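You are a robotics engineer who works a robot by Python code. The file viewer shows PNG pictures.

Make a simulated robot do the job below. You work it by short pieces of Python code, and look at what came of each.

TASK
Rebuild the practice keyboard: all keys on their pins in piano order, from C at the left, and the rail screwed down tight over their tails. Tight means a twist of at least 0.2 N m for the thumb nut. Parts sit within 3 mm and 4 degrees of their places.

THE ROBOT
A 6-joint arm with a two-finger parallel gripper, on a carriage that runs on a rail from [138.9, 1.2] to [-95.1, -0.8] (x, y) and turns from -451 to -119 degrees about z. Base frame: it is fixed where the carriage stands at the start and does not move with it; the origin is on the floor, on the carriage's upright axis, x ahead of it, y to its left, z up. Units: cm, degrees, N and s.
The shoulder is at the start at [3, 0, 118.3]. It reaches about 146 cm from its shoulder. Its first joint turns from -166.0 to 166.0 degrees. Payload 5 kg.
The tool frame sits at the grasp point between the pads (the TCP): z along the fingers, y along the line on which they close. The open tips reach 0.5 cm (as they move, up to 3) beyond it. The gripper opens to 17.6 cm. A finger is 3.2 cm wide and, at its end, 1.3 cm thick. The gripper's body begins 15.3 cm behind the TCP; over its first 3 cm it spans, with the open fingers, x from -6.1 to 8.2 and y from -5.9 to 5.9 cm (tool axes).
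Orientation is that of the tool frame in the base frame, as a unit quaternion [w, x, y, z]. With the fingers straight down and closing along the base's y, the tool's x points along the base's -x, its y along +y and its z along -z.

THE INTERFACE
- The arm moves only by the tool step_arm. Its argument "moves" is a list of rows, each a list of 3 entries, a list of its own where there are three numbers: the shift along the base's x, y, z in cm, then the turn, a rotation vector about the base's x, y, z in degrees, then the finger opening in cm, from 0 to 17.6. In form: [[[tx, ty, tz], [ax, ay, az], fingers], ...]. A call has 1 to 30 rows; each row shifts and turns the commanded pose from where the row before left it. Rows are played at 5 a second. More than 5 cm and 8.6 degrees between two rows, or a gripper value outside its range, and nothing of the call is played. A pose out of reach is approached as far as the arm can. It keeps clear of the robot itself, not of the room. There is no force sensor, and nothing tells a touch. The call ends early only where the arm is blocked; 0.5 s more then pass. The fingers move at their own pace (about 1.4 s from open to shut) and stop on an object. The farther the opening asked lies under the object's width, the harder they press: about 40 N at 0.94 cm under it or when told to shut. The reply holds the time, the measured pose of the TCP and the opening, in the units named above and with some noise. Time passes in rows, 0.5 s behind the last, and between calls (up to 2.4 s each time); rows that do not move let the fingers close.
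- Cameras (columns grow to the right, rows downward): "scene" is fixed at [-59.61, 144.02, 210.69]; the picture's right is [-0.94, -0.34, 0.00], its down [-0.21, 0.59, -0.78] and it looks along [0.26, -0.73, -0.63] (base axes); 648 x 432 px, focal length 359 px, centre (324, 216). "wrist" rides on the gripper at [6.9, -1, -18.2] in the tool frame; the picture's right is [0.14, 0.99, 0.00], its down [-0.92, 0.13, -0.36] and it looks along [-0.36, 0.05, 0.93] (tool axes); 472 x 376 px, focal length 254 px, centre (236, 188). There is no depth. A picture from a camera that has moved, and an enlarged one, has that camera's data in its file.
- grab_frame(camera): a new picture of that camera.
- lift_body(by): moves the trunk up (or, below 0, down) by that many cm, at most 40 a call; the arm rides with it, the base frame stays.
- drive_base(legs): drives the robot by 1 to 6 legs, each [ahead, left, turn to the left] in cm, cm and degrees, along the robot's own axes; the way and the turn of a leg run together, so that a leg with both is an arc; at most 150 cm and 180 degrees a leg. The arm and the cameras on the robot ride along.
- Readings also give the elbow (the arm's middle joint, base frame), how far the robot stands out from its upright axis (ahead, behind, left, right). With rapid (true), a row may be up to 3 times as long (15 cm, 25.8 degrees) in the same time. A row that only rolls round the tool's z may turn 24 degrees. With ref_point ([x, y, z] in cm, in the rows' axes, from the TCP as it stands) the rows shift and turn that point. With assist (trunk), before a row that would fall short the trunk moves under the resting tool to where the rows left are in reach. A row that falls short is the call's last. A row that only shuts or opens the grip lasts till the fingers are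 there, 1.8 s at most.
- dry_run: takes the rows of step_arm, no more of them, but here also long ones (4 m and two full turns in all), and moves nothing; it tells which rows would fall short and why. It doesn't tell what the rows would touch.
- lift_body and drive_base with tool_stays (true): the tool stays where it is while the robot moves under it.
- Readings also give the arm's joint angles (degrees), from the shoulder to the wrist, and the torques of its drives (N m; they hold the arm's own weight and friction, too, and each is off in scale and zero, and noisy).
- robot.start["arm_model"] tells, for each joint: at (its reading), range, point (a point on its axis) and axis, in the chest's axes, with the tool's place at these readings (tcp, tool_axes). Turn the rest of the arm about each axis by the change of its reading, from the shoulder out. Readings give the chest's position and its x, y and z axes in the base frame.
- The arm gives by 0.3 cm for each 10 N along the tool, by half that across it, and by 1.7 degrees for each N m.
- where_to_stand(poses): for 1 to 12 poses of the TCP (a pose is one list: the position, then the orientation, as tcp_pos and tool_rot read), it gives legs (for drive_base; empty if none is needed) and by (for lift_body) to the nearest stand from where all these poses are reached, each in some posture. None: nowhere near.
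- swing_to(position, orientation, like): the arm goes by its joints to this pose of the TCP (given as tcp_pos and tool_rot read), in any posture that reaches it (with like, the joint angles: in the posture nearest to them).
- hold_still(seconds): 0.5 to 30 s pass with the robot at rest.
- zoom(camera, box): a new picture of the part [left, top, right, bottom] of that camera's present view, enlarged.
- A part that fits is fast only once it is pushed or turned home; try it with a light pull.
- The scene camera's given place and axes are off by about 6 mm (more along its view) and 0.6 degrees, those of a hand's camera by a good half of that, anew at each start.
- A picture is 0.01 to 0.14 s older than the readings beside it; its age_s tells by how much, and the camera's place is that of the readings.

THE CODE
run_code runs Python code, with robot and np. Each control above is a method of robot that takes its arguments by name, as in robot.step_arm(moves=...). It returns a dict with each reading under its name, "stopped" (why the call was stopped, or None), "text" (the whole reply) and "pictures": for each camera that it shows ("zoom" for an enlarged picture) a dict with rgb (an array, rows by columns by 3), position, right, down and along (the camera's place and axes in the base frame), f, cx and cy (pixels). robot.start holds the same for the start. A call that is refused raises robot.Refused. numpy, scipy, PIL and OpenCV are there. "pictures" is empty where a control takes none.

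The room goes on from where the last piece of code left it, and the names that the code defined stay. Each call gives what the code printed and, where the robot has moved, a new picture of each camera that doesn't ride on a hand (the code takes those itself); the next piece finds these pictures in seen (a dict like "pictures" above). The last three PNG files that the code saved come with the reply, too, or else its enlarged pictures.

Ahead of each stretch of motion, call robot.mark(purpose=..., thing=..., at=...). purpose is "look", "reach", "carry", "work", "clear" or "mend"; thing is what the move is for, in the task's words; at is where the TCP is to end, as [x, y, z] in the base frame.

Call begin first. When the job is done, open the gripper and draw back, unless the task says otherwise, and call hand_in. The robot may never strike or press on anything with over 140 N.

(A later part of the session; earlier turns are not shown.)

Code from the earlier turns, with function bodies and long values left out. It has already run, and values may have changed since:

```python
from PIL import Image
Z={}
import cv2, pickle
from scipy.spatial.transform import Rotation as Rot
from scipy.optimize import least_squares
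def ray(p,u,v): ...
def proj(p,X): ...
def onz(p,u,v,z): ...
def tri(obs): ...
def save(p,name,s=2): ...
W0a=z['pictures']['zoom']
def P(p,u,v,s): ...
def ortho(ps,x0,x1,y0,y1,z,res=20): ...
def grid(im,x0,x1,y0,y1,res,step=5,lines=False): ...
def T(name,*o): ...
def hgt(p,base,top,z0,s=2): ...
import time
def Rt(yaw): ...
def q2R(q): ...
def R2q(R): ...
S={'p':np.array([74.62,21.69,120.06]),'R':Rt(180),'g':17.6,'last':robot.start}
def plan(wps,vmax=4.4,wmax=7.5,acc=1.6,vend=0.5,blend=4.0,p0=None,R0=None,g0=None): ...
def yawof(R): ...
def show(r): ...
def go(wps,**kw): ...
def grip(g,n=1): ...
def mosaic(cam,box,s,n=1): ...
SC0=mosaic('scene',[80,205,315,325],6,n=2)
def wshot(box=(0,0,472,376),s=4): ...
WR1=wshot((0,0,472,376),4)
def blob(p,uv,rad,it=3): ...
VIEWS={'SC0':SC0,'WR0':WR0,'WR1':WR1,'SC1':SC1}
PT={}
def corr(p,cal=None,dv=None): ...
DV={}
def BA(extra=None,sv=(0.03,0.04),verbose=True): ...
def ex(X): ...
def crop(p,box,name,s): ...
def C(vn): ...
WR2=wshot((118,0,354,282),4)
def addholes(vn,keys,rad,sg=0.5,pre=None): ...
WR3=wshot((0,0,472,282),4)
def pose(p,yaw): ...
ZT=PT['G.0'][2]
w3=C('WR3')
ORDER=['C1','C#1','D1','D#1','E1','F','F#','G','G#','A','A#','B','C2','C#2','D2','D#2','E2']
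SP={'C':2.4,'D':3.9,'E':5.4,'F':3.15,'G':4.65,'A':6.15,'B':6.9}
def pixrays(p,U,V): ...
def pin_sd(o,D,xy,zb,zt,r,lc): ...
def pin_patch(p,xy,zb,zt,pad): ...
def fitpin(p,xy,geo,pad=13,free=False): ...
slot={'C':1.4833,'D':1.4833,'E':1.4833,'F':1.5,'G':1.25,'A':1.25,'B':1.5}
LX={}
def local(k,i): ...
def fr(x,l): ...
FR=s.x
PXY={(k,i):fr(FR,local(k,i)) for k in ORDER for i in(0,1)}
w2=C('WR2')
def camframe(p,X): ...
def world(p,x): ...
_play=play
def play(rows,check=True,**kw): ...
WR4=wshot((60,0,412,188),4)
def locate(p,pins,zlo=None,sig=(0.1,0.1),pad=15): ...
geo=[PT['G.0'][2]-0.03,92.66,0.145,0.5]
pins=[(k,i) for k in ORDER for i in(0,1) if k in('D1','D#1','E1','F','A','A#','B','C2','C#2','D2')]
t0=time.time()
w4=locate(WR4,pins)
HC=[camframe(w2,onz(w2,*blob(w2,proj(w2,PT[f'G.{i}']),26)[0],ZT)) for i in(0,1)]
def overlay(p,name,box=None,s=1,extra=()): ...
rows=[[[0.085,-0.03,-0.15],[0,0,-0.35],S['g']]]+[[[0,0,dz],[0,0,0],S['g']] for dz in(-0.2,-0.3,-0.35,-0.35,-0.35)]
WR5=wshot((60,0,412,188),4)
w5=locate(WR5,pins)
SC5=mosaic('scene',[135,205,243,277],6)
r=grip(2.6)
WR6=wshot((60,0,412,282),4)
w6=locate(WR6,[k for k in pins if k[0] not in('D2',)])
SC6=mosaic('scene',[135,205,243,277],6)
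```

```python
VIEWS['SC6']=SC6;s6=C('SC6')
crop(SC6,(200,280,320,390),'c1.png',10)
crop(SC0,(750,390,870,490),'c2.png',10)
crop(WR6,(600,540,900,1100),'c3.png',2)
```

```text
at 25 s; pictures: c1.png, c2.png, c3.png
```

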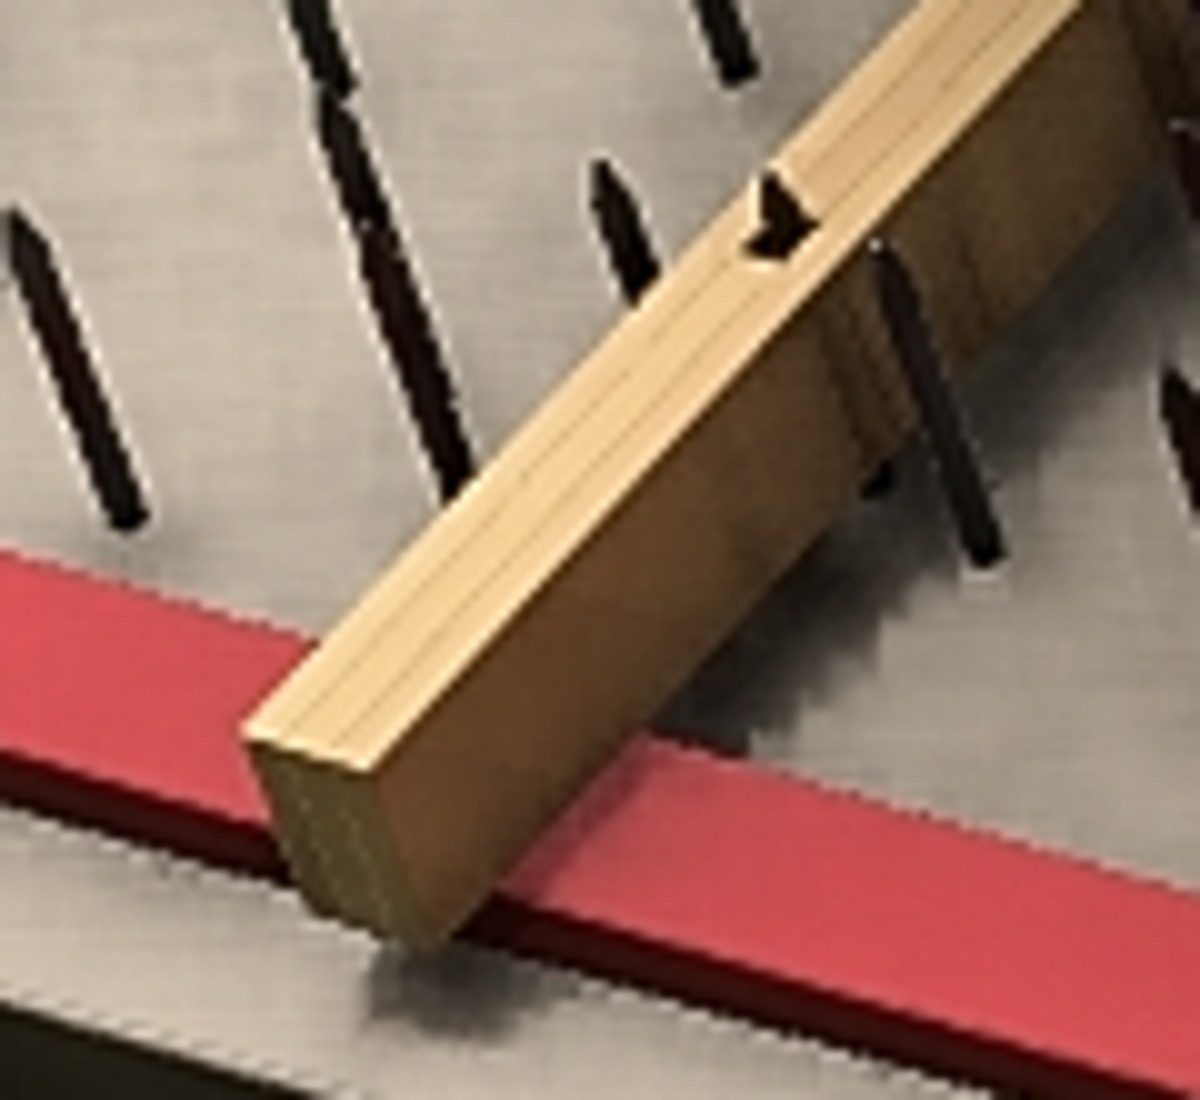

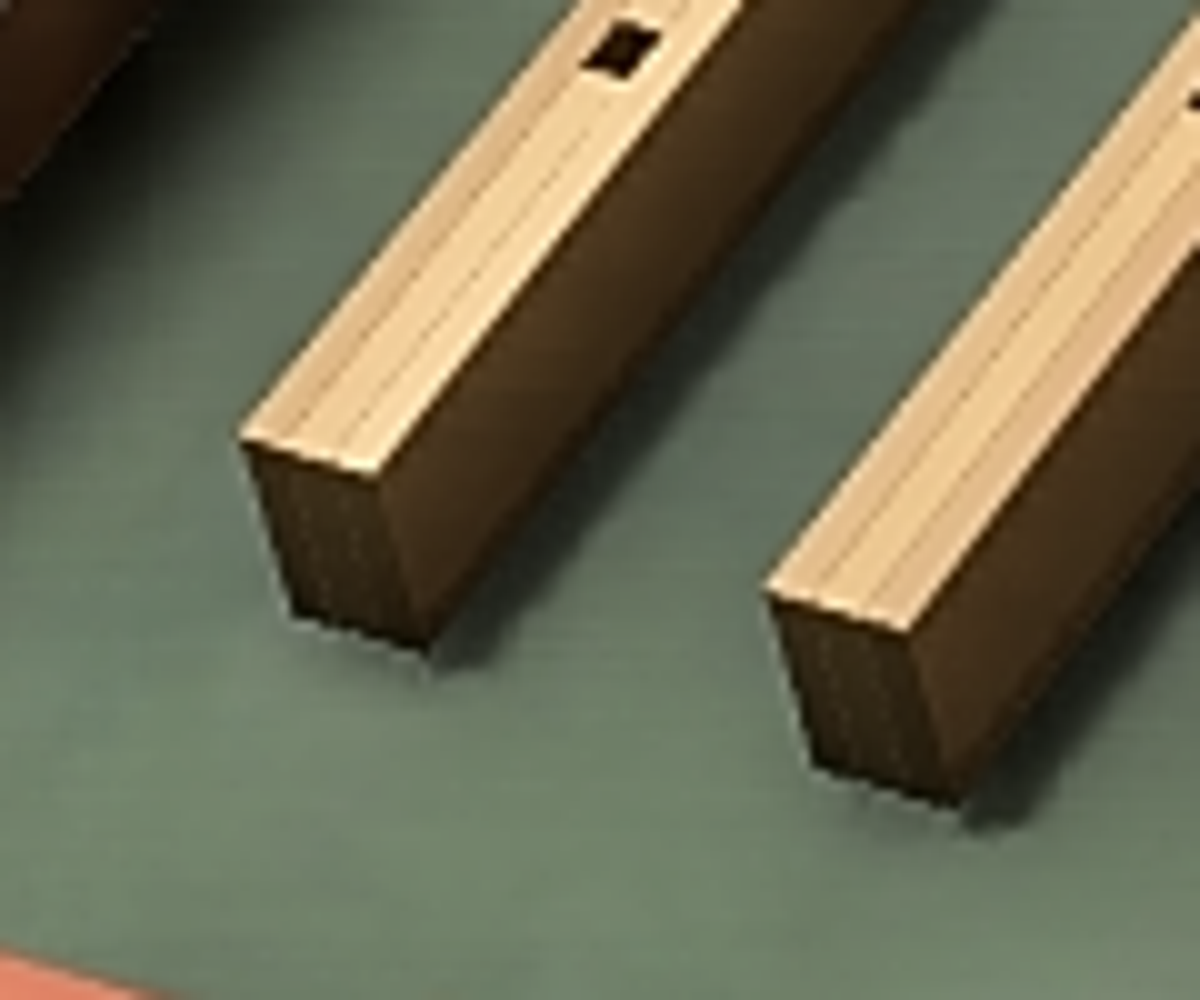

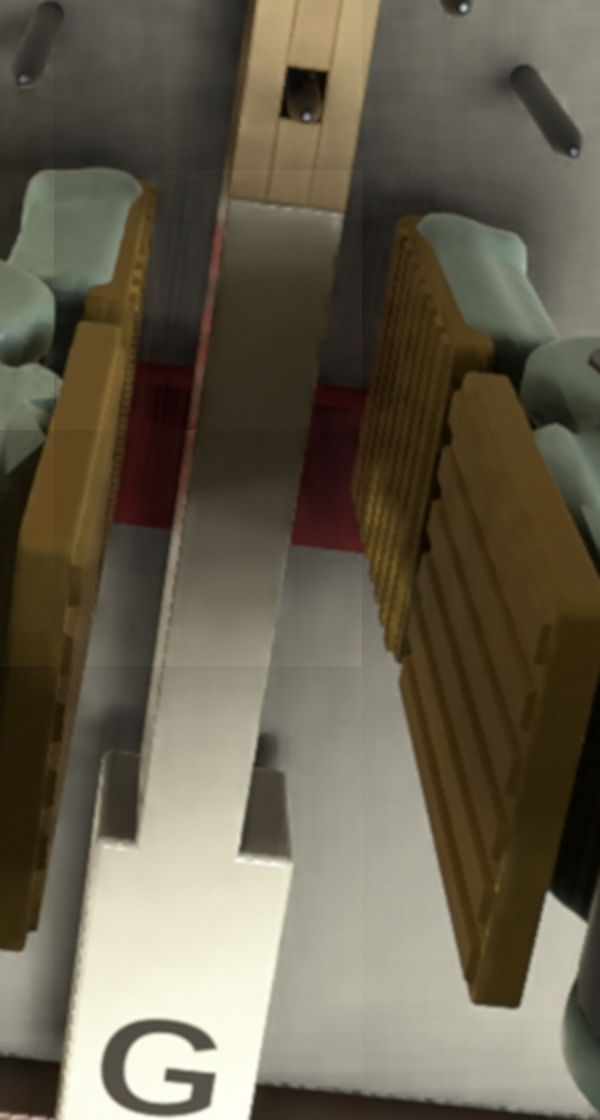

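```python
s0=C('SC0')
X=T('rear hole',(s6,200+782/10,280+238/10),(w6,792.3,328.5))
T('front hole',(s6,628/2+0.5,527/2),(w6,600+304/2,540+95/2))
T('rear tip',(s6,200+768/10,280+170/10),(w6,794,332))
print('G tail',hgt(s6,(2000+372,2800+772),(2000+428,2800+955),X[2],10))
print('A tail',hgt(s0,(7500+378,3900+474),(7500+430,3900+654),ZT,10))
print('blk tail',hgt(s0,(7500+908,3900+632),(7500+958,3900+808),ZT,10))
e=corr(dict(Z['e'],cam='scene'))
T('front felt right rear corner',P(e,450,185,2),(w6,1284,808))
T('front felt right front corner',P(e,497,137,2),(w6,1263,874))
T('front felt right rear corner',P(e,450,185,2),(w3,1132,655))
T('rear felt right front',P(e,96,536,2),(w3,1226,232))
T('rear felt right rear',P(e,43,591,2),(w3,1240,156))
b=corr(dict(Z['b'],cam='scene'))
T('cheek rear inner',P(b,149,543,2),(w3,1296,59));T('cheek rear outer',P(b,95,528,2),(w3,1406,77))
T('stud top',P(b,142,453,2),(w3,1366.5,153))
T('slip top rear left?',P(b,579,186,2),P(corr(dict(W0a,cam='wrist'),None,DV['WR0']),335,134,2.5))
```

```text
rear hole [42.34 55.15 92.01] [0.014, 0.014]
front hole [42.37 50.51 92.08] [0.01, 0.01]
rear tip [42.33 55.08 92.68] [0.016, 0.016]
G tail (array([41.7 , 60.87, 92.01]), np.float64(90.07), np.float64(1.17))
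A tail (array([23.57, 60.16, 89.25]), np.float64(87.26), np.float64(0.05))
blk tail (array([19.06, 60.16, 89.25]), np.float64(87.3), np.float64(0.23))
front felt right rear corner [55.55 46.65 89.94] [0.037, 0.037]
front felt right front corner [55.73 44.85 89.8 ] [0.056, 0.056]
front felt right rear corner [55.4  46.79 90.07] [0.04, 0.04]
rear felt right front [55.45 58.53 89.97] [0.021, 0.021]
rear felt right rear [55.37 60.29 90.01] [0.027, 0.027]
cheek rear inner [55.54 61.84 92.81] [0.008, 0.008]
cheek rear outer [58.12 61.86 92.76] [0.022, 0.022]
stud top [56.84 59.72 95.2 ] [0.036, 0.036]
slip top rear left? [55.22 36.76 90.54] [0.149, 0.149]
at 25 s; pictures: none, as the robot has not moved
```

```python
ZSEAT=92.04;ZTIP=92.66
def tipspots(p,c,keys=None,rad=10):
    g=p['rgb'].astype(np.float32);g=g[...,2]
    a=cv2.GaussianBlur(g,(0,0),1.0);b_=cv2.GaussianBlur(g,(0,0),2.2)
    op=cv2.morphologyEx(a,cv2.MORPH_OPEN,cv2.getStructuringElement(cv2.MORPH_ELLIPSE,(9,9)))
    th=a-op;out={}
    for k in (keys or PXY):
        u,v=proj(c,[*PXY[k],ZTIP]);u0,v0=int(u)-rad,int(v)-rad
        if u0<2 or v0<2 or u0+2*rad+3>g.shape[1] or v0+2*rad+3>g.shape[0]: continue
        w=np.minimum(th,(a-b_)*2.5)[v0:v0+2*rad+1,u0:u0+2*rad+1]
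        j,i=np.unravel_index(w.argmax(),w.shape)
        if w[j,i]<12 or min(i,j)<1 or max(i,j)>2*rad-1: continue
        y,x=v0+j,u0+i;q=np.maximum(th[y-2:y+3,x-2:x+3]-0.4*th[y,x],0)
        out[k]=np.array([x+0.5+(q.sum(0)@np.arange(-2,3))/q.sum(),y+0.5+(q.sum(1)@np.arange(-2,3))/q.sum(),w[j,i]])
    return out
for w_ in (w4,w5,w6):
    sp=tipspots(w_,w_,rad=6)
    d=np.array([onz(w_,*v[:2],ZTIP)[:2]-PXY[k] for k,v in sp.items()])
    print(len(sp),np.median(d,0).round(3),d.std(0).round(3))
for k,v in sp.items(): print(k,(onz(w6,*v[:2],ZTIP)[:2]-PXY[k]).round(3),round(v[2]),end='; ')
# grip centre in the camera frame
s1,w1=C('SC1'),C('WR1')
X=T('\nright pad tip corner',(s1,240+503/8,180+686/8),(w1,780+812/3,580+209/3))
a_,b_,c_=[onz(w1,780+uv[0]/3,580+uv[1]/3,X[2]) for uv in[(812,209),(740,615),(383,150)]]
G_=(a_+c_)/2+(b_-a_)/2;GC=camframe(w1,G_);print('GC',GC,G_-WR1['tcp'])
for w_,m in((w2,WR2),(w3,WR3),(w4,WR4),(w5,WR5),(w6,WR6)): print((world(w_,GC)-m['tcp']).round(3),(world(w_,GC)-m['cmd'][0]).round(3),(world(w_,GC)-world(corr(m),GC)).round(3))
```

```text
30 [ 0.017 -0.002] [0.012 0.005]
32 [ 0.019 -0.002] [0.01  0.005]
32 [0.011 0.   ] [0.009 0.006]
('C1', 0) [0.018 0.004] 74; ('C1', 1) [0.019 0.009] 71; ('C#1', 0) [0.037 0.01 ] 31; ('C#1', 1) [0.033 0.006] 48; ('D1', 0) [0.016 0.007] 33; ('D1', 1) [0.017 0.011] 36; ('D#1', 0) [-0.002  0.01 ] 39; ('D#1', 1) [-0.005  0.007] 41; ('E1', 0) [ 0.007 -0.   ] 46; ('E1', 1) [0.006 0.005] 76; ('F', 0) [ 0.006 -0.002] 33; ('F', 1) [0.007 0.001] 88; ('F#', 0) [ 0.009 -0.002] 99; ('F#', 1) [0.011 0.004] 133; ('G', 0) [ 0.008 -0.003] 62; ('G', 1) [0.014 0.002] 145; ('G#', 0) [ 0.01  -0.005] 68; ('G#', 1) [0.011 0.001] 118; ('A', 0) [ 0.005 -0.003] 20; ('A', 1) [0.017 0.004] 101; ('A#', 0) [ 0.009 -0.006] 51; ('A#', 1) [0.016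 0.003] 78; ('B', 0) [ 0.005 -0.002] 34; ('B', 1) [0.016 0.001] 54; ('C2', 0) [ 0.016 -0.005] 27; ('C2', 1) [ 0.015 -0.005] 37; ('C#2', 0) [ 0.023 -0.003] 18; ('C#2', 1) [0.029 0.   ] 45; ('D2', 0) [ 0.011 -0.002] 24; ('D2', 1) [ 0.009 -0.006] 41; ('D#2', 0) [ 0.007 -0.013] 68; ('E2', 0) [ 0.025 -0.01 ] 78; 
right pad tip corner [82.07 48.91 94.01] [0.062, 0.062]
GC [ 0.53592884 -0.91003892 21.90068454] [ 0.20933556  0.02260858 -2.35856798]
[ 0.224 -0.05  -2.296] [ 0.184 -0.06  -2.356] [ 0.04   0.074 -0.01 ]
[ 0.139 -0.019 -2.251] [7.919 0.061 2.429] [-0.062 -0.055 -0.002]
[ 0.231 -0.014 -2.245] [ 0.036 -0.014 -2.455] [0.132 0.058 0.181]
[ 0.212  0.004 -2.299] [ 0.072 -0.066 -2.249] [-0.097  0.026  0.169]
[ 0.305  0.056 -2.252] [ 0.065  0.046 -2.342] [ 0.102 -0.071  0.158]
at 25 s; pictures: none, as the robot has not moved
```

```python
for k in PXY: PXY[k]=PXY[k]+[0.012,0]
FR[0]+=0.012
for k,d in {'C#1':0.02,'D#1':-0.015,'C#2':0.015,'E2':0.01}.items():
    for i in(0,1): PXY[k,i]=PXY[k,i]+[d,0]
OFF=np.array([0.22,0,-2.27])          # grip point (pad tips' centre) in vision frame minus tcp reading
BIAS={'p':np.array([0.06,-0.02,-2.33]),'yaw':0.16}  # grip point minus commanded pose; key yaw minus commanded yaw
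WH=[k for k in ORDER if '#' not in k]
def spacing(k): return 3.8 if ('#' in k or k[0]=='k') else SP[k[0]]
def cam0(p):
    c=corr(p);d=(p['tcp']+OFF-world(c,GC))*0.8
    return np.r_[d,0,0,0]
def locate2(p,verbose=True):
    x0=cam0(p);x=x0.copy()
    piv=world(corr(p),GC)
    def cam(x):
        c=corr(p);Rm=Rot.from_rotvec(np.radians(x[3:])).as_matrix()
        c['position']=piv+Rm@(c['position']-piv)+x[:3]
        for n in('right','down','along'): c[n]=Rm@c[n]
        return c
    for rad in(12,5):
        sp=tipspots(p,cam(x),rad=rad);ks=list(sp)
        X=np.array([[*PXY[k],ZTIP] for k in ks]);uv=np.array([sp[k][:2] for k in ks])
        f=lambda x:np.r_[((proj(cam(x),X)-uv)/0.5).ravel(),(x-x0)/[.1,.1,.1,.1,.1,.15]]
        if rad==12:
            d=uv-proj(cam(x),X);cnt=[(np.linalg.norm(d-a,axis=1)<2.5).sum() for a in d];m=np.linalg.norm(d-d[np.argmax(cnt)],axis=1)<4
            X,uv=X[m],uv[m]
        x=least_squares(f,x,loss='soft_l1' if rad==12 else 'cauchy',f_scale=1.5).x
    e_=np.linalg.norm(proj(cam(x),X)-uv,axis=1)
    if verbose: print('locate: %d/%d tips within 1.2 px, dv'%((e_<1.2).sum(),len(e_)),(x-x0).round(3))
    c=cam(x);c['nin']=int((e_<1.2).sum());return c
def outline(k):
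    w=(1.3 if '#' in k else slot[k[0]])/2-0.05;x=LX[k]
    if '#' in k: l=[(x-w,-1.1),(x+w,-1.1),(x+w,10.3),(x-w,10.3)]
    else:
        n=WH.index(k);a,b_=2.35*n+0.05,2.35*n+2.3
        l=[(a,-13.7),(b_,-13.7),(b_,-8.6),(x+w,-8.6),(x+w,10.3),(x-w,10.3),(x-w,-8.6),(a,-8.6)]
    q=fr(FR,np.array(l));return np.c_[q,np.full(len(q),ZSEAT)]
def draw(p,keys,s,extra=(),tips=True,box=None):
    im=cv2.resize(p['rgb'],None,fx=s,fy=s,interpolation=cv2.INTER_CUBIC)
    for k in keys:
        for u,v in proj(p,outline(k))*s: cv2.circle(im,(int(u),int(v)),2,(255,0,255),-1)
    if tips:
        for k in PXY:
            u,v=proj(p,[*PXY[k],ZTIP])*s;cv2.circle(im,(int(u),int(v)),1,(255,0,0),-1)
    for X in extra:
        u,v=proj(p,X)*s;cv2.drawMarker(im,(int(u),int(v)),(0,255,255),cv2.MARKER_CROSS,9,1)
    return im
K={}
PLACED=['G']
def holes_in_hand(key):
    p=wshot((190,10,308,188),4);c=corr(p,None,cam0(p));sp=spacing(key)
    uv=[blob(c,proj(c,PT[f'{key}.{i}']+K.get('shift',0)),26)[0] for i in(0,1)]
    h=[onz(c,*u,PT[f'{key}.{i}'][2]) for i,u in enumerate(uv)]
    sc=sp/np.linalg.norm(h[1]-h[0]);h=[c['position']+(x-c['position'])*sc for x in h]
    K['HC']=[camframe(c,x) for x in h];K['uv']=uv;K['pic']=c
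    g=world(c,GC);K['rel']=[x-g for x in h];d=h[1]-h[0]
    print(key,'scale %.4f'%sc,'hole0-grip',K['rel'][0].round(3),'yaw %.2f'%np.degrees(np.arctan2(d[1],d[0])),'moved',(h[0]-PT[key+'.0']).round(2))
    return c
def pick(key,name,ahead=3.0,depth=0.82,zt=99.0,opening=3.0,squeeze=0.6,width=1.15,via=None,bias=None):
    a,b_=PT[key+'.0'],PT[key+'.1'];d=(b_-a)/np.linalg.norm(b_-a)
    yaw=np.degrees(np.arctan2(d[1],d[0]))%360
    tgt=a-d*ahead-[0,0,depth]-(BIAS['p'] if bias is None else bias)
    robot.mark(purpose='reach',thing=name,at=[float(x) for x in tgt.round(1)])
    wp=[([*S['p'][:2],max(zt,S['p'][2])],None,None)]+(via or [])+[([*tgt[:2],zt],yaw-BIAS['yaw'],opening),(tgt+[0,0,2.0],None,None,2.5),(tgt,None,None,1.2)]
    go(wp,blend=4);grip(width-squeeze)
    K.update(key=key,name=name,yawcmd=yawof(S['R']),keyyaw=yaw)
    return holes_in_hand(key)
c=pick('A','A key')
save(c,'hand.png',1)
```

```text
t 27.2 tcp [24.09, 46.83, 90.43] yaw 90.32 zax [-0.16 -0.32] g 2.96 | cmd [24.23 46.81 90.76] 90.33 | J [13.1, 33.5, 0.0, 139.3, -0.3, 7.5, 152.1] T [0.51, -41.87, 1.07, -7.88, -0.76, -0.67, -0.2] stop None
t 27.9 tcp [24.08, 46.85, 90.4] yaw 90.32 zax [-0.16 -0.32] g 1.17 | cmd [24.23 46.81 90.76] 90.33 | J [13.1, 33.5, 0.0, 139.4, -0.4, 7.4, 152.3] T [-0.09, -42.96, 0.3, -7.57, -0.51, -0.56, -0.49] stop None
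A scale 1.0035 hole0-grip [-0.005  2.906  1.044] yaw 90.22 moved [-0.   -0.04 -0.07]
at 28 s; pictures: scene, hand.png
```

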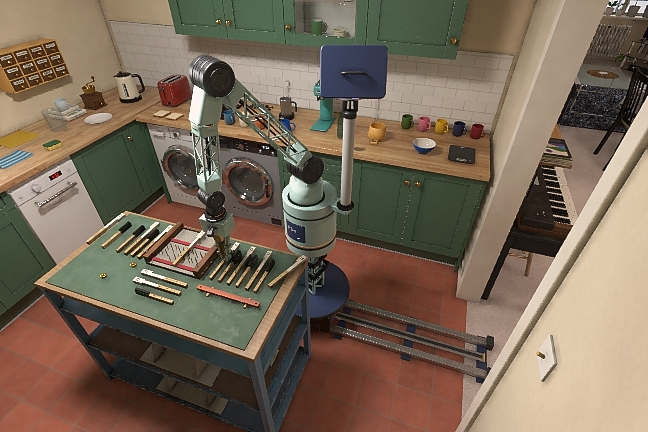

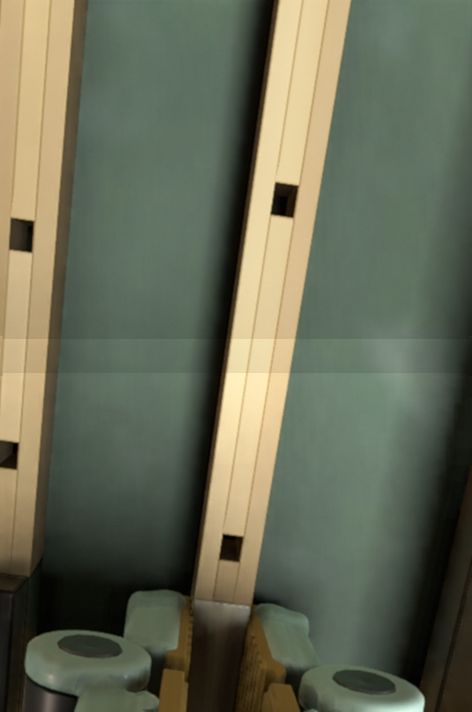

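```python
FYAW=90+FR[2]
def scene_shot(box=(135,205,243,277)):
    return corr(mosaic('scene',list(box),6))
def look(slotk,pic=True,full=False):
    p=wshot((40,10,432,282 if full else 188),4);c=locate2(p)
    h=[world(c,x) for x in K['HC']];d=h[1]-h[0]
    err=[PXY[slotk,i]-h[i][:2] for i in(0,1)];yaw=np.degrees(np.arctan2(d[1],d[0]));g=world(c,GC)
    K.update(h=h,err=err,yaw=yaw,g=g,c=c)
    print('holes',h[0].round(2),h[1].round(2),'err',err[0].round(3),err[1].round(3),'yaw err %.2f'%(FYAW-yaw),'grip',g.round(2),'grip-cmd',(g-S['p']).round(2),'grip-tcp',(g-p['tcp']).round(2),'yaw-cmd %.2f'%(yaw-yawof(S['R'])))
    if pic: Image.fromarray(draw(c,PLACED,1,extra=h)).save('w.png')
    return c
def carry(slotk,yb=0.0,zt=101.0,gap=0.7,via=None,bias=None,full=False):
    rel=Rot.from_rotvec([0,0,np.radians(FYAW-np.degrees(np.arctan2(*(K['rel'][1]-K['rel'][0])[1::-1])))]).apply(K['rel'][0])
    tgt=np.r_[PXY[slotk,0],ZTIP+gap+2.0]-rel-(BIAS['p'] if bias is None else bias)
    robot.mark(purpose='carry',thing=K['name'],at=[float(x) for x in (tgt-[0,0,2.5]).round(1)])
    zt=max(zt,tgt[2]+3)
    go([([*S['p'][:2],zt],None,None)]+(via or [])+[([*tgt[:2],zt],FYAW-yb,None),(tgt,None,None,1.5)],blend=4,vend=0.2)
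    K['slot']=slotk
    return look(slotk,full=full)
c=carry('A',yb=-0.12,full=True)
```

```text
t 30.6 tcp [44.73, 47.64, 96.47] yaw 90.32 zax [ 0.24 -0.08] g 1.17 | cmd [44.89 47.56 96.65] 90.56 | J [29.7, 32.7, 0.0, 122.4, -0.6, 24.9, 135.7] T [0.52, -50.09, 0.99, -13.24, -0.41, -0.7, -0.39] stop None
locate: 32/32 tips within 1.2 px, dv [ 0.106 -0.059  0.082 -0.048  0.047  0.077]
holes [45.03 50.48 95.3 ] [44.98 56.63 95.33] err [-0.089 -0.033] [-0.09  -0.033] yaw err 0.01 grip [45.05 47.58 94.25] grip-cmd [ 0.15  0.02 -2.4 ] grip-tcp [ 0.32 -0.06 -2.22] yaw-cmd -0.13
at 31 s; pictures: scene, w.png
```

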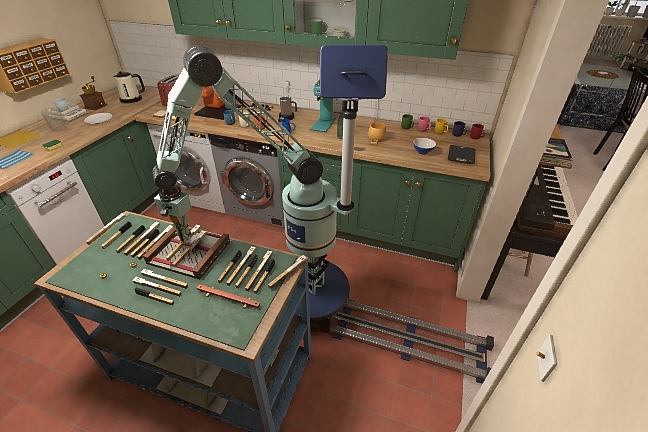

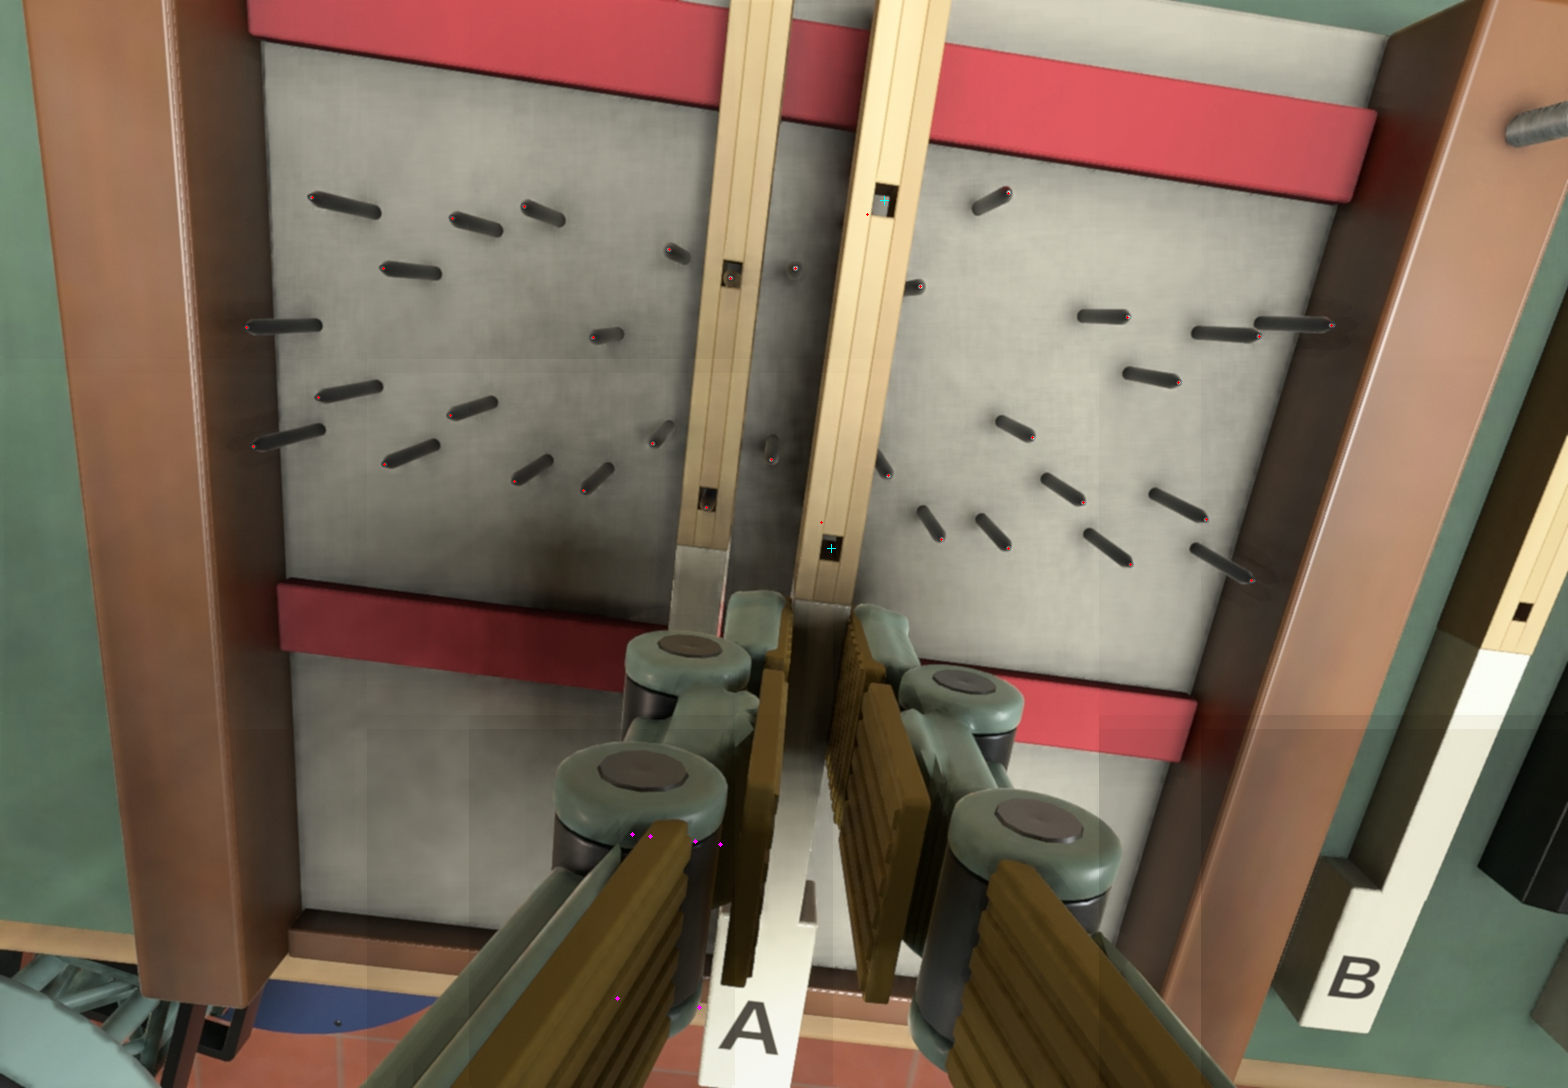

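```python
print('G head',[ (onz(w6,*uv,ZSEAT)[:2]).round(2) for uv in[(650,961.5),(746,970)]],outline('G')[[7,2]].round(2))
def lower(gz,gain=0.6,dxy=(0,0),dyaw=None,v=0.45):
    e_=np.mean(K['err'],0);ye=FYAW-K['yaw']
    if dyaw is None: dyaw=ye if abs(ye)>0.1 else 0
    arm=(K['h'][0][1]+K['h'][1][1])/2-K['g'][1]
    d=(e_+[np.radians(dyaw)*arm,0])*gain+dxy
    dz=gz-K['g'][2]
    n=int(np.ceil((abs(dz)-0.35)/v));st=(dz+0.35)/n
    rows=[[[float(d[0]),float(d[1]),-0.15],[0,0,float(dyaw)],S['g']]]+[[[0,0,float(st)],[0,0,0],S['g']]]*n+[[[0,0,-0.2],[0,0,0],S['g']]]
    print('corr',d.round(3),round(dyaw,2),'dz %.2f'%dz)
    return play(rows)
def check(keys=None,wrist=True,box=(135,205,243,277)):
    s=scene_shot(box);Image.fromarray(draw(s,keys or PLACED,2.5,tips=False)).save('s.png');K['s']=s
    if wrist:
        p=wshot((60,10,412,376-60),4);c=locate2(p);K['c2']=c;Image.fromarray(draw(c,keys or PLACED,1)).save('w.png')
        print('grip',world(c,GC).round(2),'grip-cmd',(world(c,GC)-S['p']).round(2))
lower(92.25)
c=look('A',pic=True)
```

```text
G head [array([41.43, 41.82]), array([43.59, 41.9 ])] [[41.43 41.82 92.04]
 [43.68 41.84 92.04]]
corr [-0.054 -0.02 ] 0 dz -2.00
t 32.2 tcp [44.67, 47.69, 94.52] yaw 90.49 zax [ 0.08 -0.08] g 1.17 | cmd [44.84 47.54 94.65] 90.56 | J [29.7, 34.3, 0.0, 122.8, -0.5, 23.0, 135.5] T [0.31, -51.17, 2.04, -13.03, -0.23, -0.52, -0.59] stop None
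locate: 34/34 tips within 1.2 px, dv [ 0.104 -0.069  0.057 -0.032  0.074  0.117]
holes [44.98 50.52 93.34] [44.93 56.67 93.36] err [-0.042 -0.074] [-0.037 -0.073] yaw err -0.05 grip [45.   47.62 92.29] grip-cmd [ 0.16  0.08 -2.36] grip-tcp [ 0.33 -0.07 -2.23] yaw-cmd -0.07
at 32 s; pictures: scene, w.png
```

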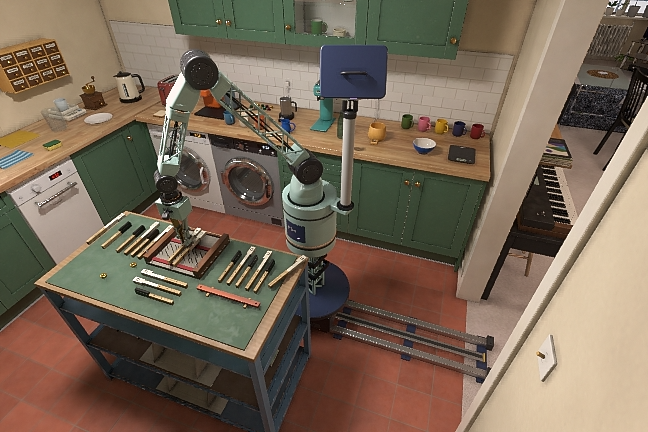

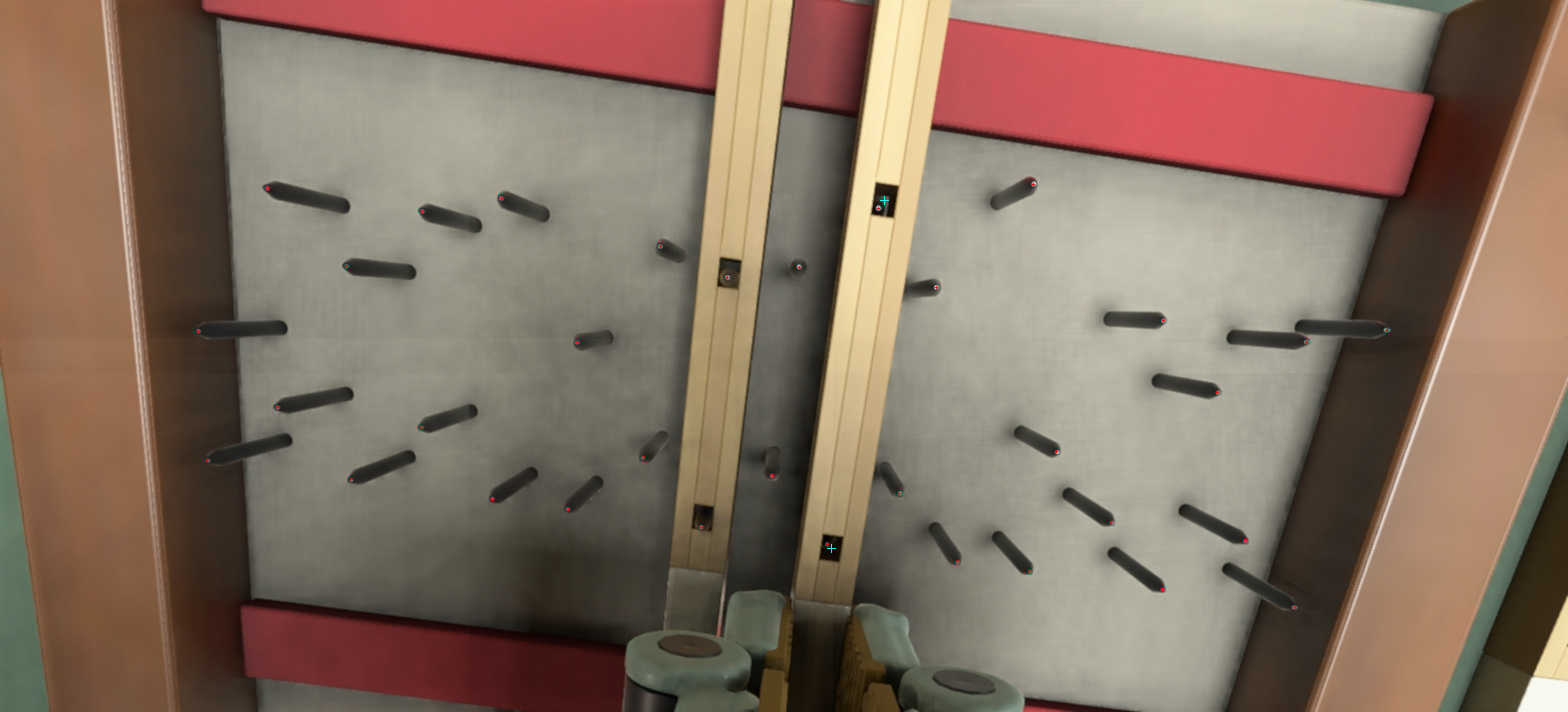

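```python
def release(g=2.4):
    robot.mark(purpose='clear',thing=K['name'],at=[float(x) for x in (S['p']+[0,0,4]).round(1)])
    grip(g)
    if K['slot'] not in PLACED: PLACED.append(K['slot'])
release();check()
```

```text
t 32.9 tcp [44.67, 47.67, 94.54] yaw 90.32 zax [ 0.08 -0.08] g 2.35 | cmd [44.84 47.54 94.65] 90.56 | J [29.7, 34.3, 0.0, 122.8, -0.6, 22.9, 135.6] T [0.17, -50.96, -0.42, -14.97, -0.48, -0.5, -0.29] stop None
locate: 31/32 tips within 1.2 px, dv [ 0.103 -0.069  0.055 -0.056  0.086  0.108]
grip [45.   47.6  92.31] grip-cmd [ 0.16  0.06 -2.34]
at 33 s; pictures: scene, s.png, w.png
```

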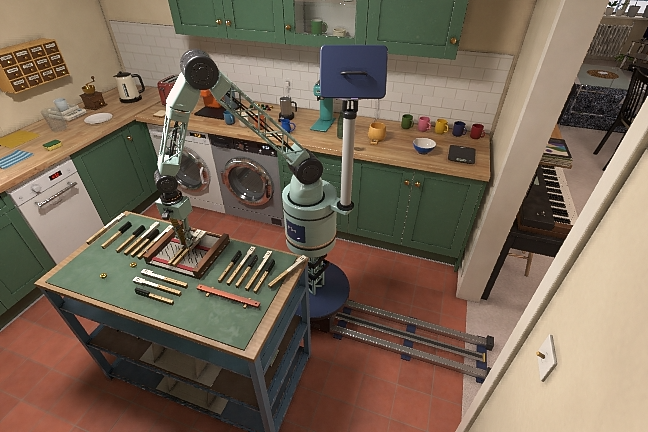

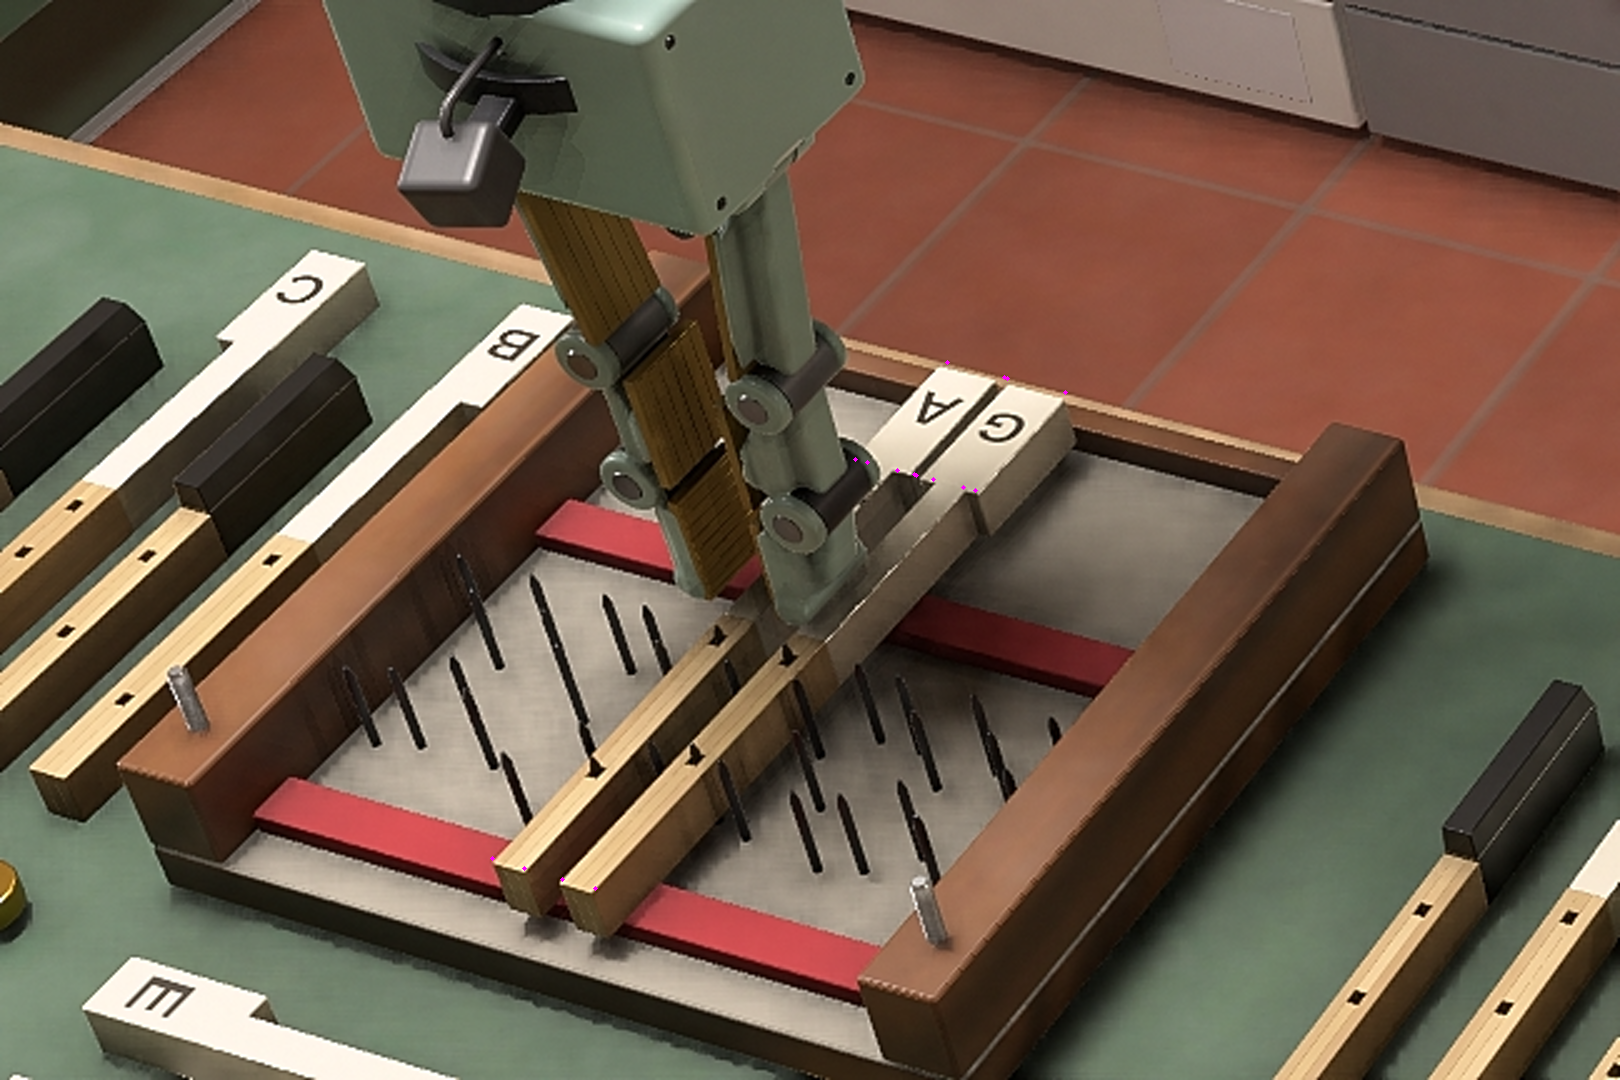

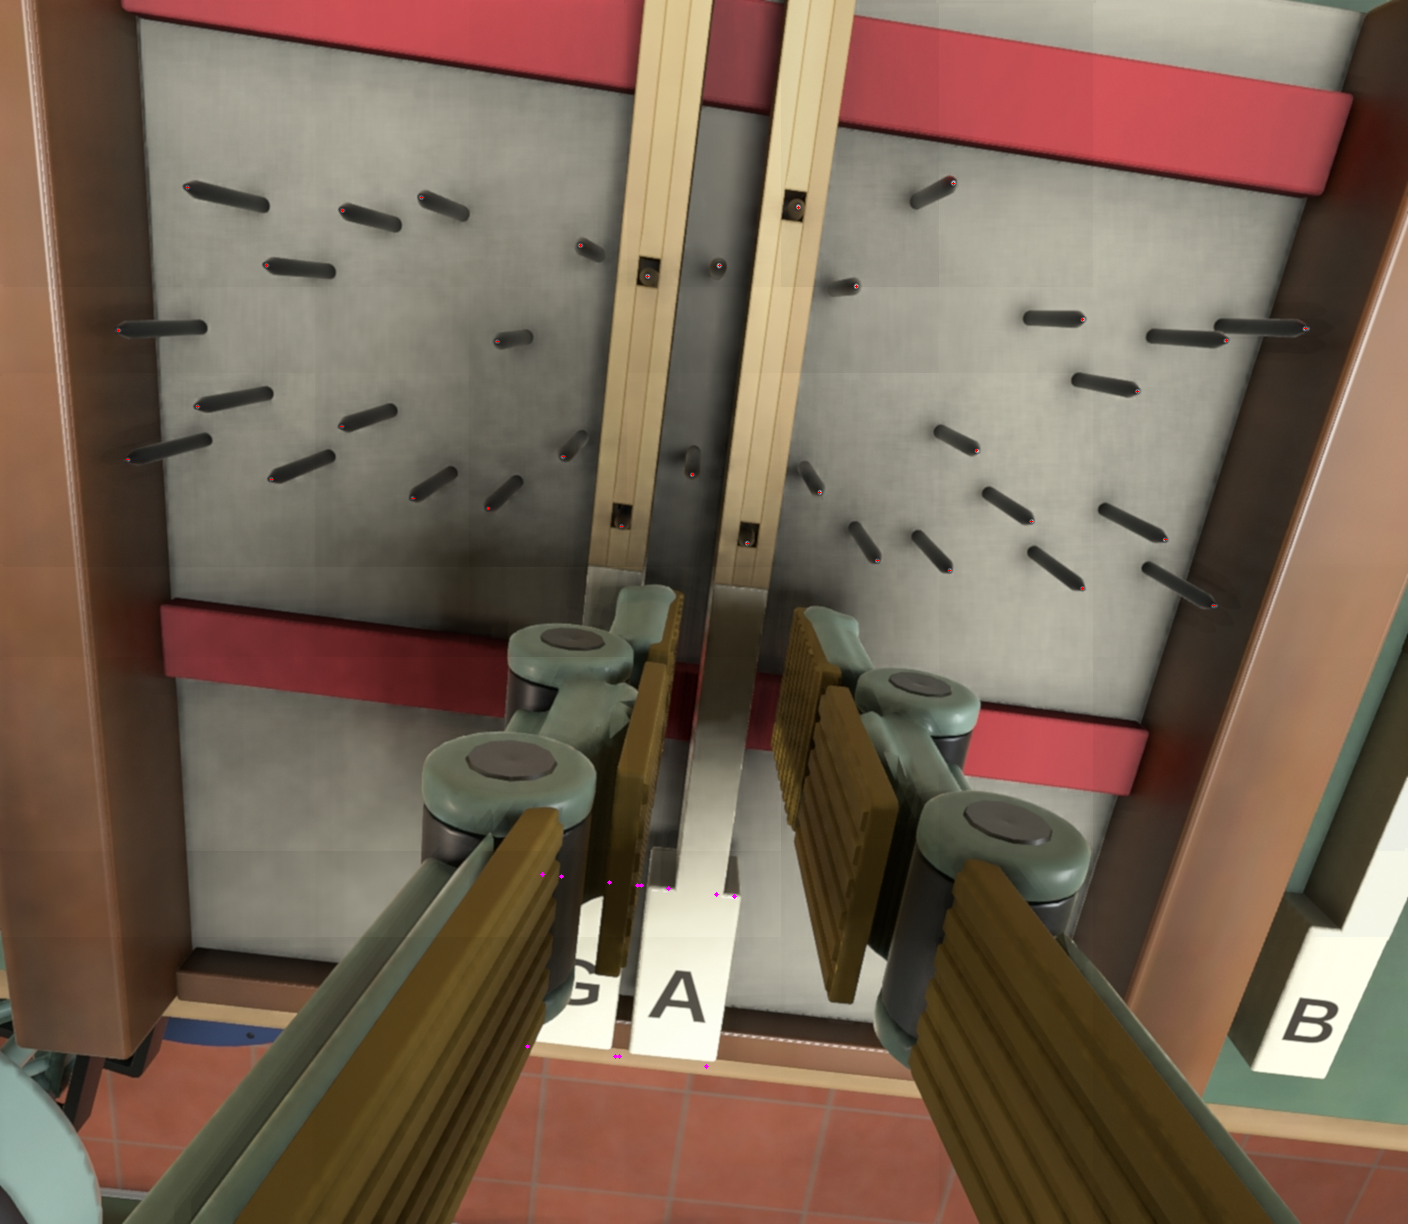

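```python
def tolocal(X):
    c,s=np.cos(np.radians(FR[2])),np.sin(np.radians(FR[2]));d=np.asarray(X)[...,:2]-FR[:2]
    return np.stack([c*d[...,0]+s*d[...,1],-s*d[...,0]+c*d[...,1]],-1)
def lortho(c,x0,x1,y0,y1,z=None,res=50):
    z=ZSEAT if z is None else z
    X,Y=np.meshgrid(x0+(np.arange(int((x1-x0)*res))+.5)/res,y1-(np.arange(int((y1-y0)*res))+.5)/res)
    q=fr(FR,np.stack([X,Y],-1));uv=proj(c,np.dstack([q,np.full(X.shape,z)])).astype(np.float32)-0.5
    return cv2.remap(c['rgb'],uv[...,0],uv[...,1],cv2.INTER_CUBIC)
def edges(c,x0,x1,y,z=None,thr=6):
    im=lortho(c,x0,x1,y-0.15,y+0.15,z,100).astype(float).mean((0,2));d=np.gradient(cv2.GaussianBlur(im[None],(0,0),1.5)[0])*3
    a=np.abs(d);ii=[i for i in range(1,len(d)-1) if a[i]>thr and a[i]>=a[i-1] and a[i]>a[i+1]]
    return [(round(x0+(i+.5)/100,2),int(d[i])) for i in ii]
c=K['c2']
for y in(-13.1,-9.2,-2,2,8): print(y,edges(c,10.5,15,y))
for y in(-12,-9.2,-2,2,8): print('G',y,edges(w6,8.5,12.5,y))
print({k:round(LX[k],3) for k in ORDER})
print([tolocal(onz(c,*uv,ZSEAT)).round(2) for uv in[(631,1054),(716,1060),(612,1048),(739,895),(649,886)]])
for y in(-0.0,6.15): print('hole',edges(c,12.5,13.6,y+0.17))
```

```text
-13.1 [(11.57, -71), (12.04, 50), (14.28, -70)]
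-9.2 [(10.6, 15), (10.74, 9), (10.94, -86), (11.54, 6), (11.7, 12), (11.95, 49), (14.21, -36)]
-2 [(10.53, 15), (11.61, -28), (11.75, 7), (11.9, -16), (12.45, 22), (12.52, -20), (14.86, 6), (14.93, 6)]
2 [(10.62, -10), (10.66, 14), (11.01, -48), (11.06, 14), (12.46, 61), (12.81, -18), (12.87, 14), (13.23, -18), (13.29, 12), (13.62, -24)]
8 [(10.65, -13), (10.71, 16), (11.04, -74), (11.1, 14), (12.38, 83), (12.73, -17), (12.79, 14), (13.15, -21), (13.21, 13), (13.54, -45)]
G -12 [(9.39, 58), (9.88, -32), (10.16, 23), (10.9, -39), (11.14, 60), (11.64, -97)]
G -9.2 [(8.73, 8), (8.89, 27), (9.28, -6), (9.36, 47), (9.47, 8), (11.63, -33)]
G -2 [(8.84, -24), (8.99, 8), (9.12, -11), (9.79, 15), (9.87, -15), (11.66, 7), (12.1, 7)]
G 2 [(9.79, 11), (9.88, 54), (10.23, -19), (10.29, 17), (10.64, -13), (10.7, 19), (11.04, -32)]
G 8 [(9.71, -6), (9.82, 18), (9.89, 72), (10.25, -18), (10.3, 20), (10.68, -15), (10.71, 20), (11.05, -64)]
{'C1': 0.742, 'C#1': 2.133, 'D1': 3.525, 'D#1': 4.917, 'E1': 6.308, 'F': 7.8, 'F#': 9.2, 'G': 10.475, 'G#': 11.75, 'A': 13.025, 'A#': 14.3, 'B': 15.7, 'C2': 17.192, 'C#2': 18.583, 'D2': 19.975, 'D#2': 21.367, 'E2': 22.758}
[array([ 12.09, -13.57]), array([ 14.27, -13.47]), array([ 11.59, -13.45]), array([14.14, -8.54]), array([11.98, -8.58])]
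hole [(12.53, 7), (12.87, -46), (13.2, -10), (13.27, 45)]
hole [(12.78, -82), (13.04, 20), (13.1, -17), (13.2, 55), (13.55, -17)]
at 33 s; pictures: none, as the robot has not moved
```

```python
BIAS['p']=np.array([0.12,0.03,-2.35]);BIAS['yaw']=-0.1
def look(slotk,pic=True,full=False):
    p=wshot((40,10,432,282 if full else 188),4);c=locate2(p)
    h=[world(c,x) for x in K['HC']];d=h[1]-h[0]
    err=[PXY[slotk,i]-h[i][:2] for i in(0,1)];yaw=np.degrees(np.arctan2(d[1],d[0]));g=world(c,GC)
    K.update(h=h,err=err,yaw=yaw,g=g,c=c)
    off=lambda y:-err[0][0]-np.radians(yaw-FYAW)*y
    print('holes z %.2f %.2f'%(h[0][2],h[1][2]),'err',err[0].round(3),err[1].round(3),'yaw-frame %.2f'%(yaw-FYAW),'head off front %.2f shoulder %.2f'%(off(-13.5),off(-8.6)),'grip',g.round(2),'grip-cmd',(g-S['p']).round(2),'yaw-cmd %.2f'%(yaw-yawof(S['R'])))
    if pic: Image.fromarray(draw(c,PLACED,1,extra=h)).save('w.png')
    return c
def carry(slotk,yb=0.0,zt=100.5,gap=0.7,via=None,bias=None,full=False,sh=0.0,dx=0.0):
    rel=Rot.from_rotvec([0,0,np.radians(FYAW+sh-np.degrees(np.arctan2(*(K['rel'][1]-K['rel'][0])[1::-1])))]).apply(K['rel'][0])
    tgt=np.r_[PXY[slotk,0]+[dx+np.radians(sh)*spacing(slotk)/2,0],ZTIP+gap+2.0]-rel-(BIAS['p'] if bias is None else bias)
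    robot.mark(purpose='carry',thing=K['name'],at=[float(x) for x in (tgt-[0,0,2.5]).round(1)])
    zt=max(zt,tgt[2]+3)
    go([([*S['p'][:2],zt],None,None)]+(via or [])+[([*tgt[:2],zt],FYAW+sh-yb,None),(tgt,None,None,1.5)],blend=4,vend=0.2)
    K.update(slot=slotk,sh=sh,dx=dx)
    return look(slotk,full=full)
def adjust(sh=0.0,dx=0.0,gain=1.0):
    """shift and yaw that bring the pins' midpoint offset to dx and the yaw to sh"""
    e_=np.mean(K['err'],0)+[dx,0];dyaw=FYAW+sh-K['yaw']
    if abs(dyaw)<0.08: dyaw=0.0
    arm=(K['h'][0][1]+K['h'][1][1])/2-K['g'][1]
    return (e_*gain+[np.radians(dyaw)*arm,0]),dyaw
def lower(gz,gain=0.85,v=0.45,dxy=(0,0),sh=None,dx=None):
    d,dyaw=adjust(K['sh'] if sh is None else sh,K['dx'] if dx is None else dx,gain);d=d+dxy
    dz=gz-K['g'][2]
    n=int(np.ceil((abs(dz)-0.35)/v));st=(dz+0.35)/n
    rows=[[[float(d[0]),float(d[1]),-0.15],[0,0,float(dyaw)],S['g']]]+[[[0,0,float(st)],[0,0,0],S['g']]]*n+[[[0,0,-0.2],[0,0,0],S['g']]]
    print('corr',d.round(3),round(dyaw,2),'dz %.2f'%dz)
    return play(rows)
c=pick('B','B key',depth=0.68,width=1.4);K['w']=1.4
assert 0.45<K['rel'][0][2]<1.1
c=carry('B',yb=0.15,sh=0.75,dx=0.01,full=True)
```

```text
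t 35.5 tcp [63.15, 47.15, 90.89] yaw 90.57 zax [-0.08 -0.08] g 2.98 | cmd [63.44 47.07 90.92] 90.50 | J [39.9, 44.0, 0.0, 104.7, -0.1, 31.4, 124.8] T [1.01, -64.09, 2.32, -16.35, -0.44, -0.38, -0.24] stop None
t 36.3 tcp [63.15, 47.14, 90.91] yaw 90.57 zax [-0.08 -0.08] g 1.4 | cmd [63.44 47.07 90.92] 90.50 | J [39.9, 43.9, 0.0, 104.8, -0.1, 31.3, 124.8] T [1.5, -62.8, 0.2, -15.43, -0.6, -0.57, -0.18] stop None
B scale 0.9934 hole0-grip [-0.014  2.95   0.773] yaw 90.42 moved [-0.16 -0.03  0.13]
t 38.7 tcp [47.43, 47.53, 96.8] yaw 90.97 zax [-0.16 -0.16] g 1.4 | cmd [47.6  47.49 96.94] 91.04 | J [31.6, 33.3, 0.0, 119.9, 0.1, 26.9, 132.5] T [-0.03, -51.9, 1.53, -13.48, -0.68, -0.47, -0.28] stop None
locate: 32/32 tips within 1.2 px, dv [ 0.037 -0.01   0.058 -0.05   0.058 -0.027]
holes z 95.33 95.32 err [-0.03   0.009] [0.029 0.01 ] yaw-frame 0.49 head off front 0.14 shoulder 0.10 grip [47.68 47.51 94.56] grip-cmd [ 0.08  0.02 -2.38] yaw-cmd -0.11
at 39 s; pictures: scene, w.png
```

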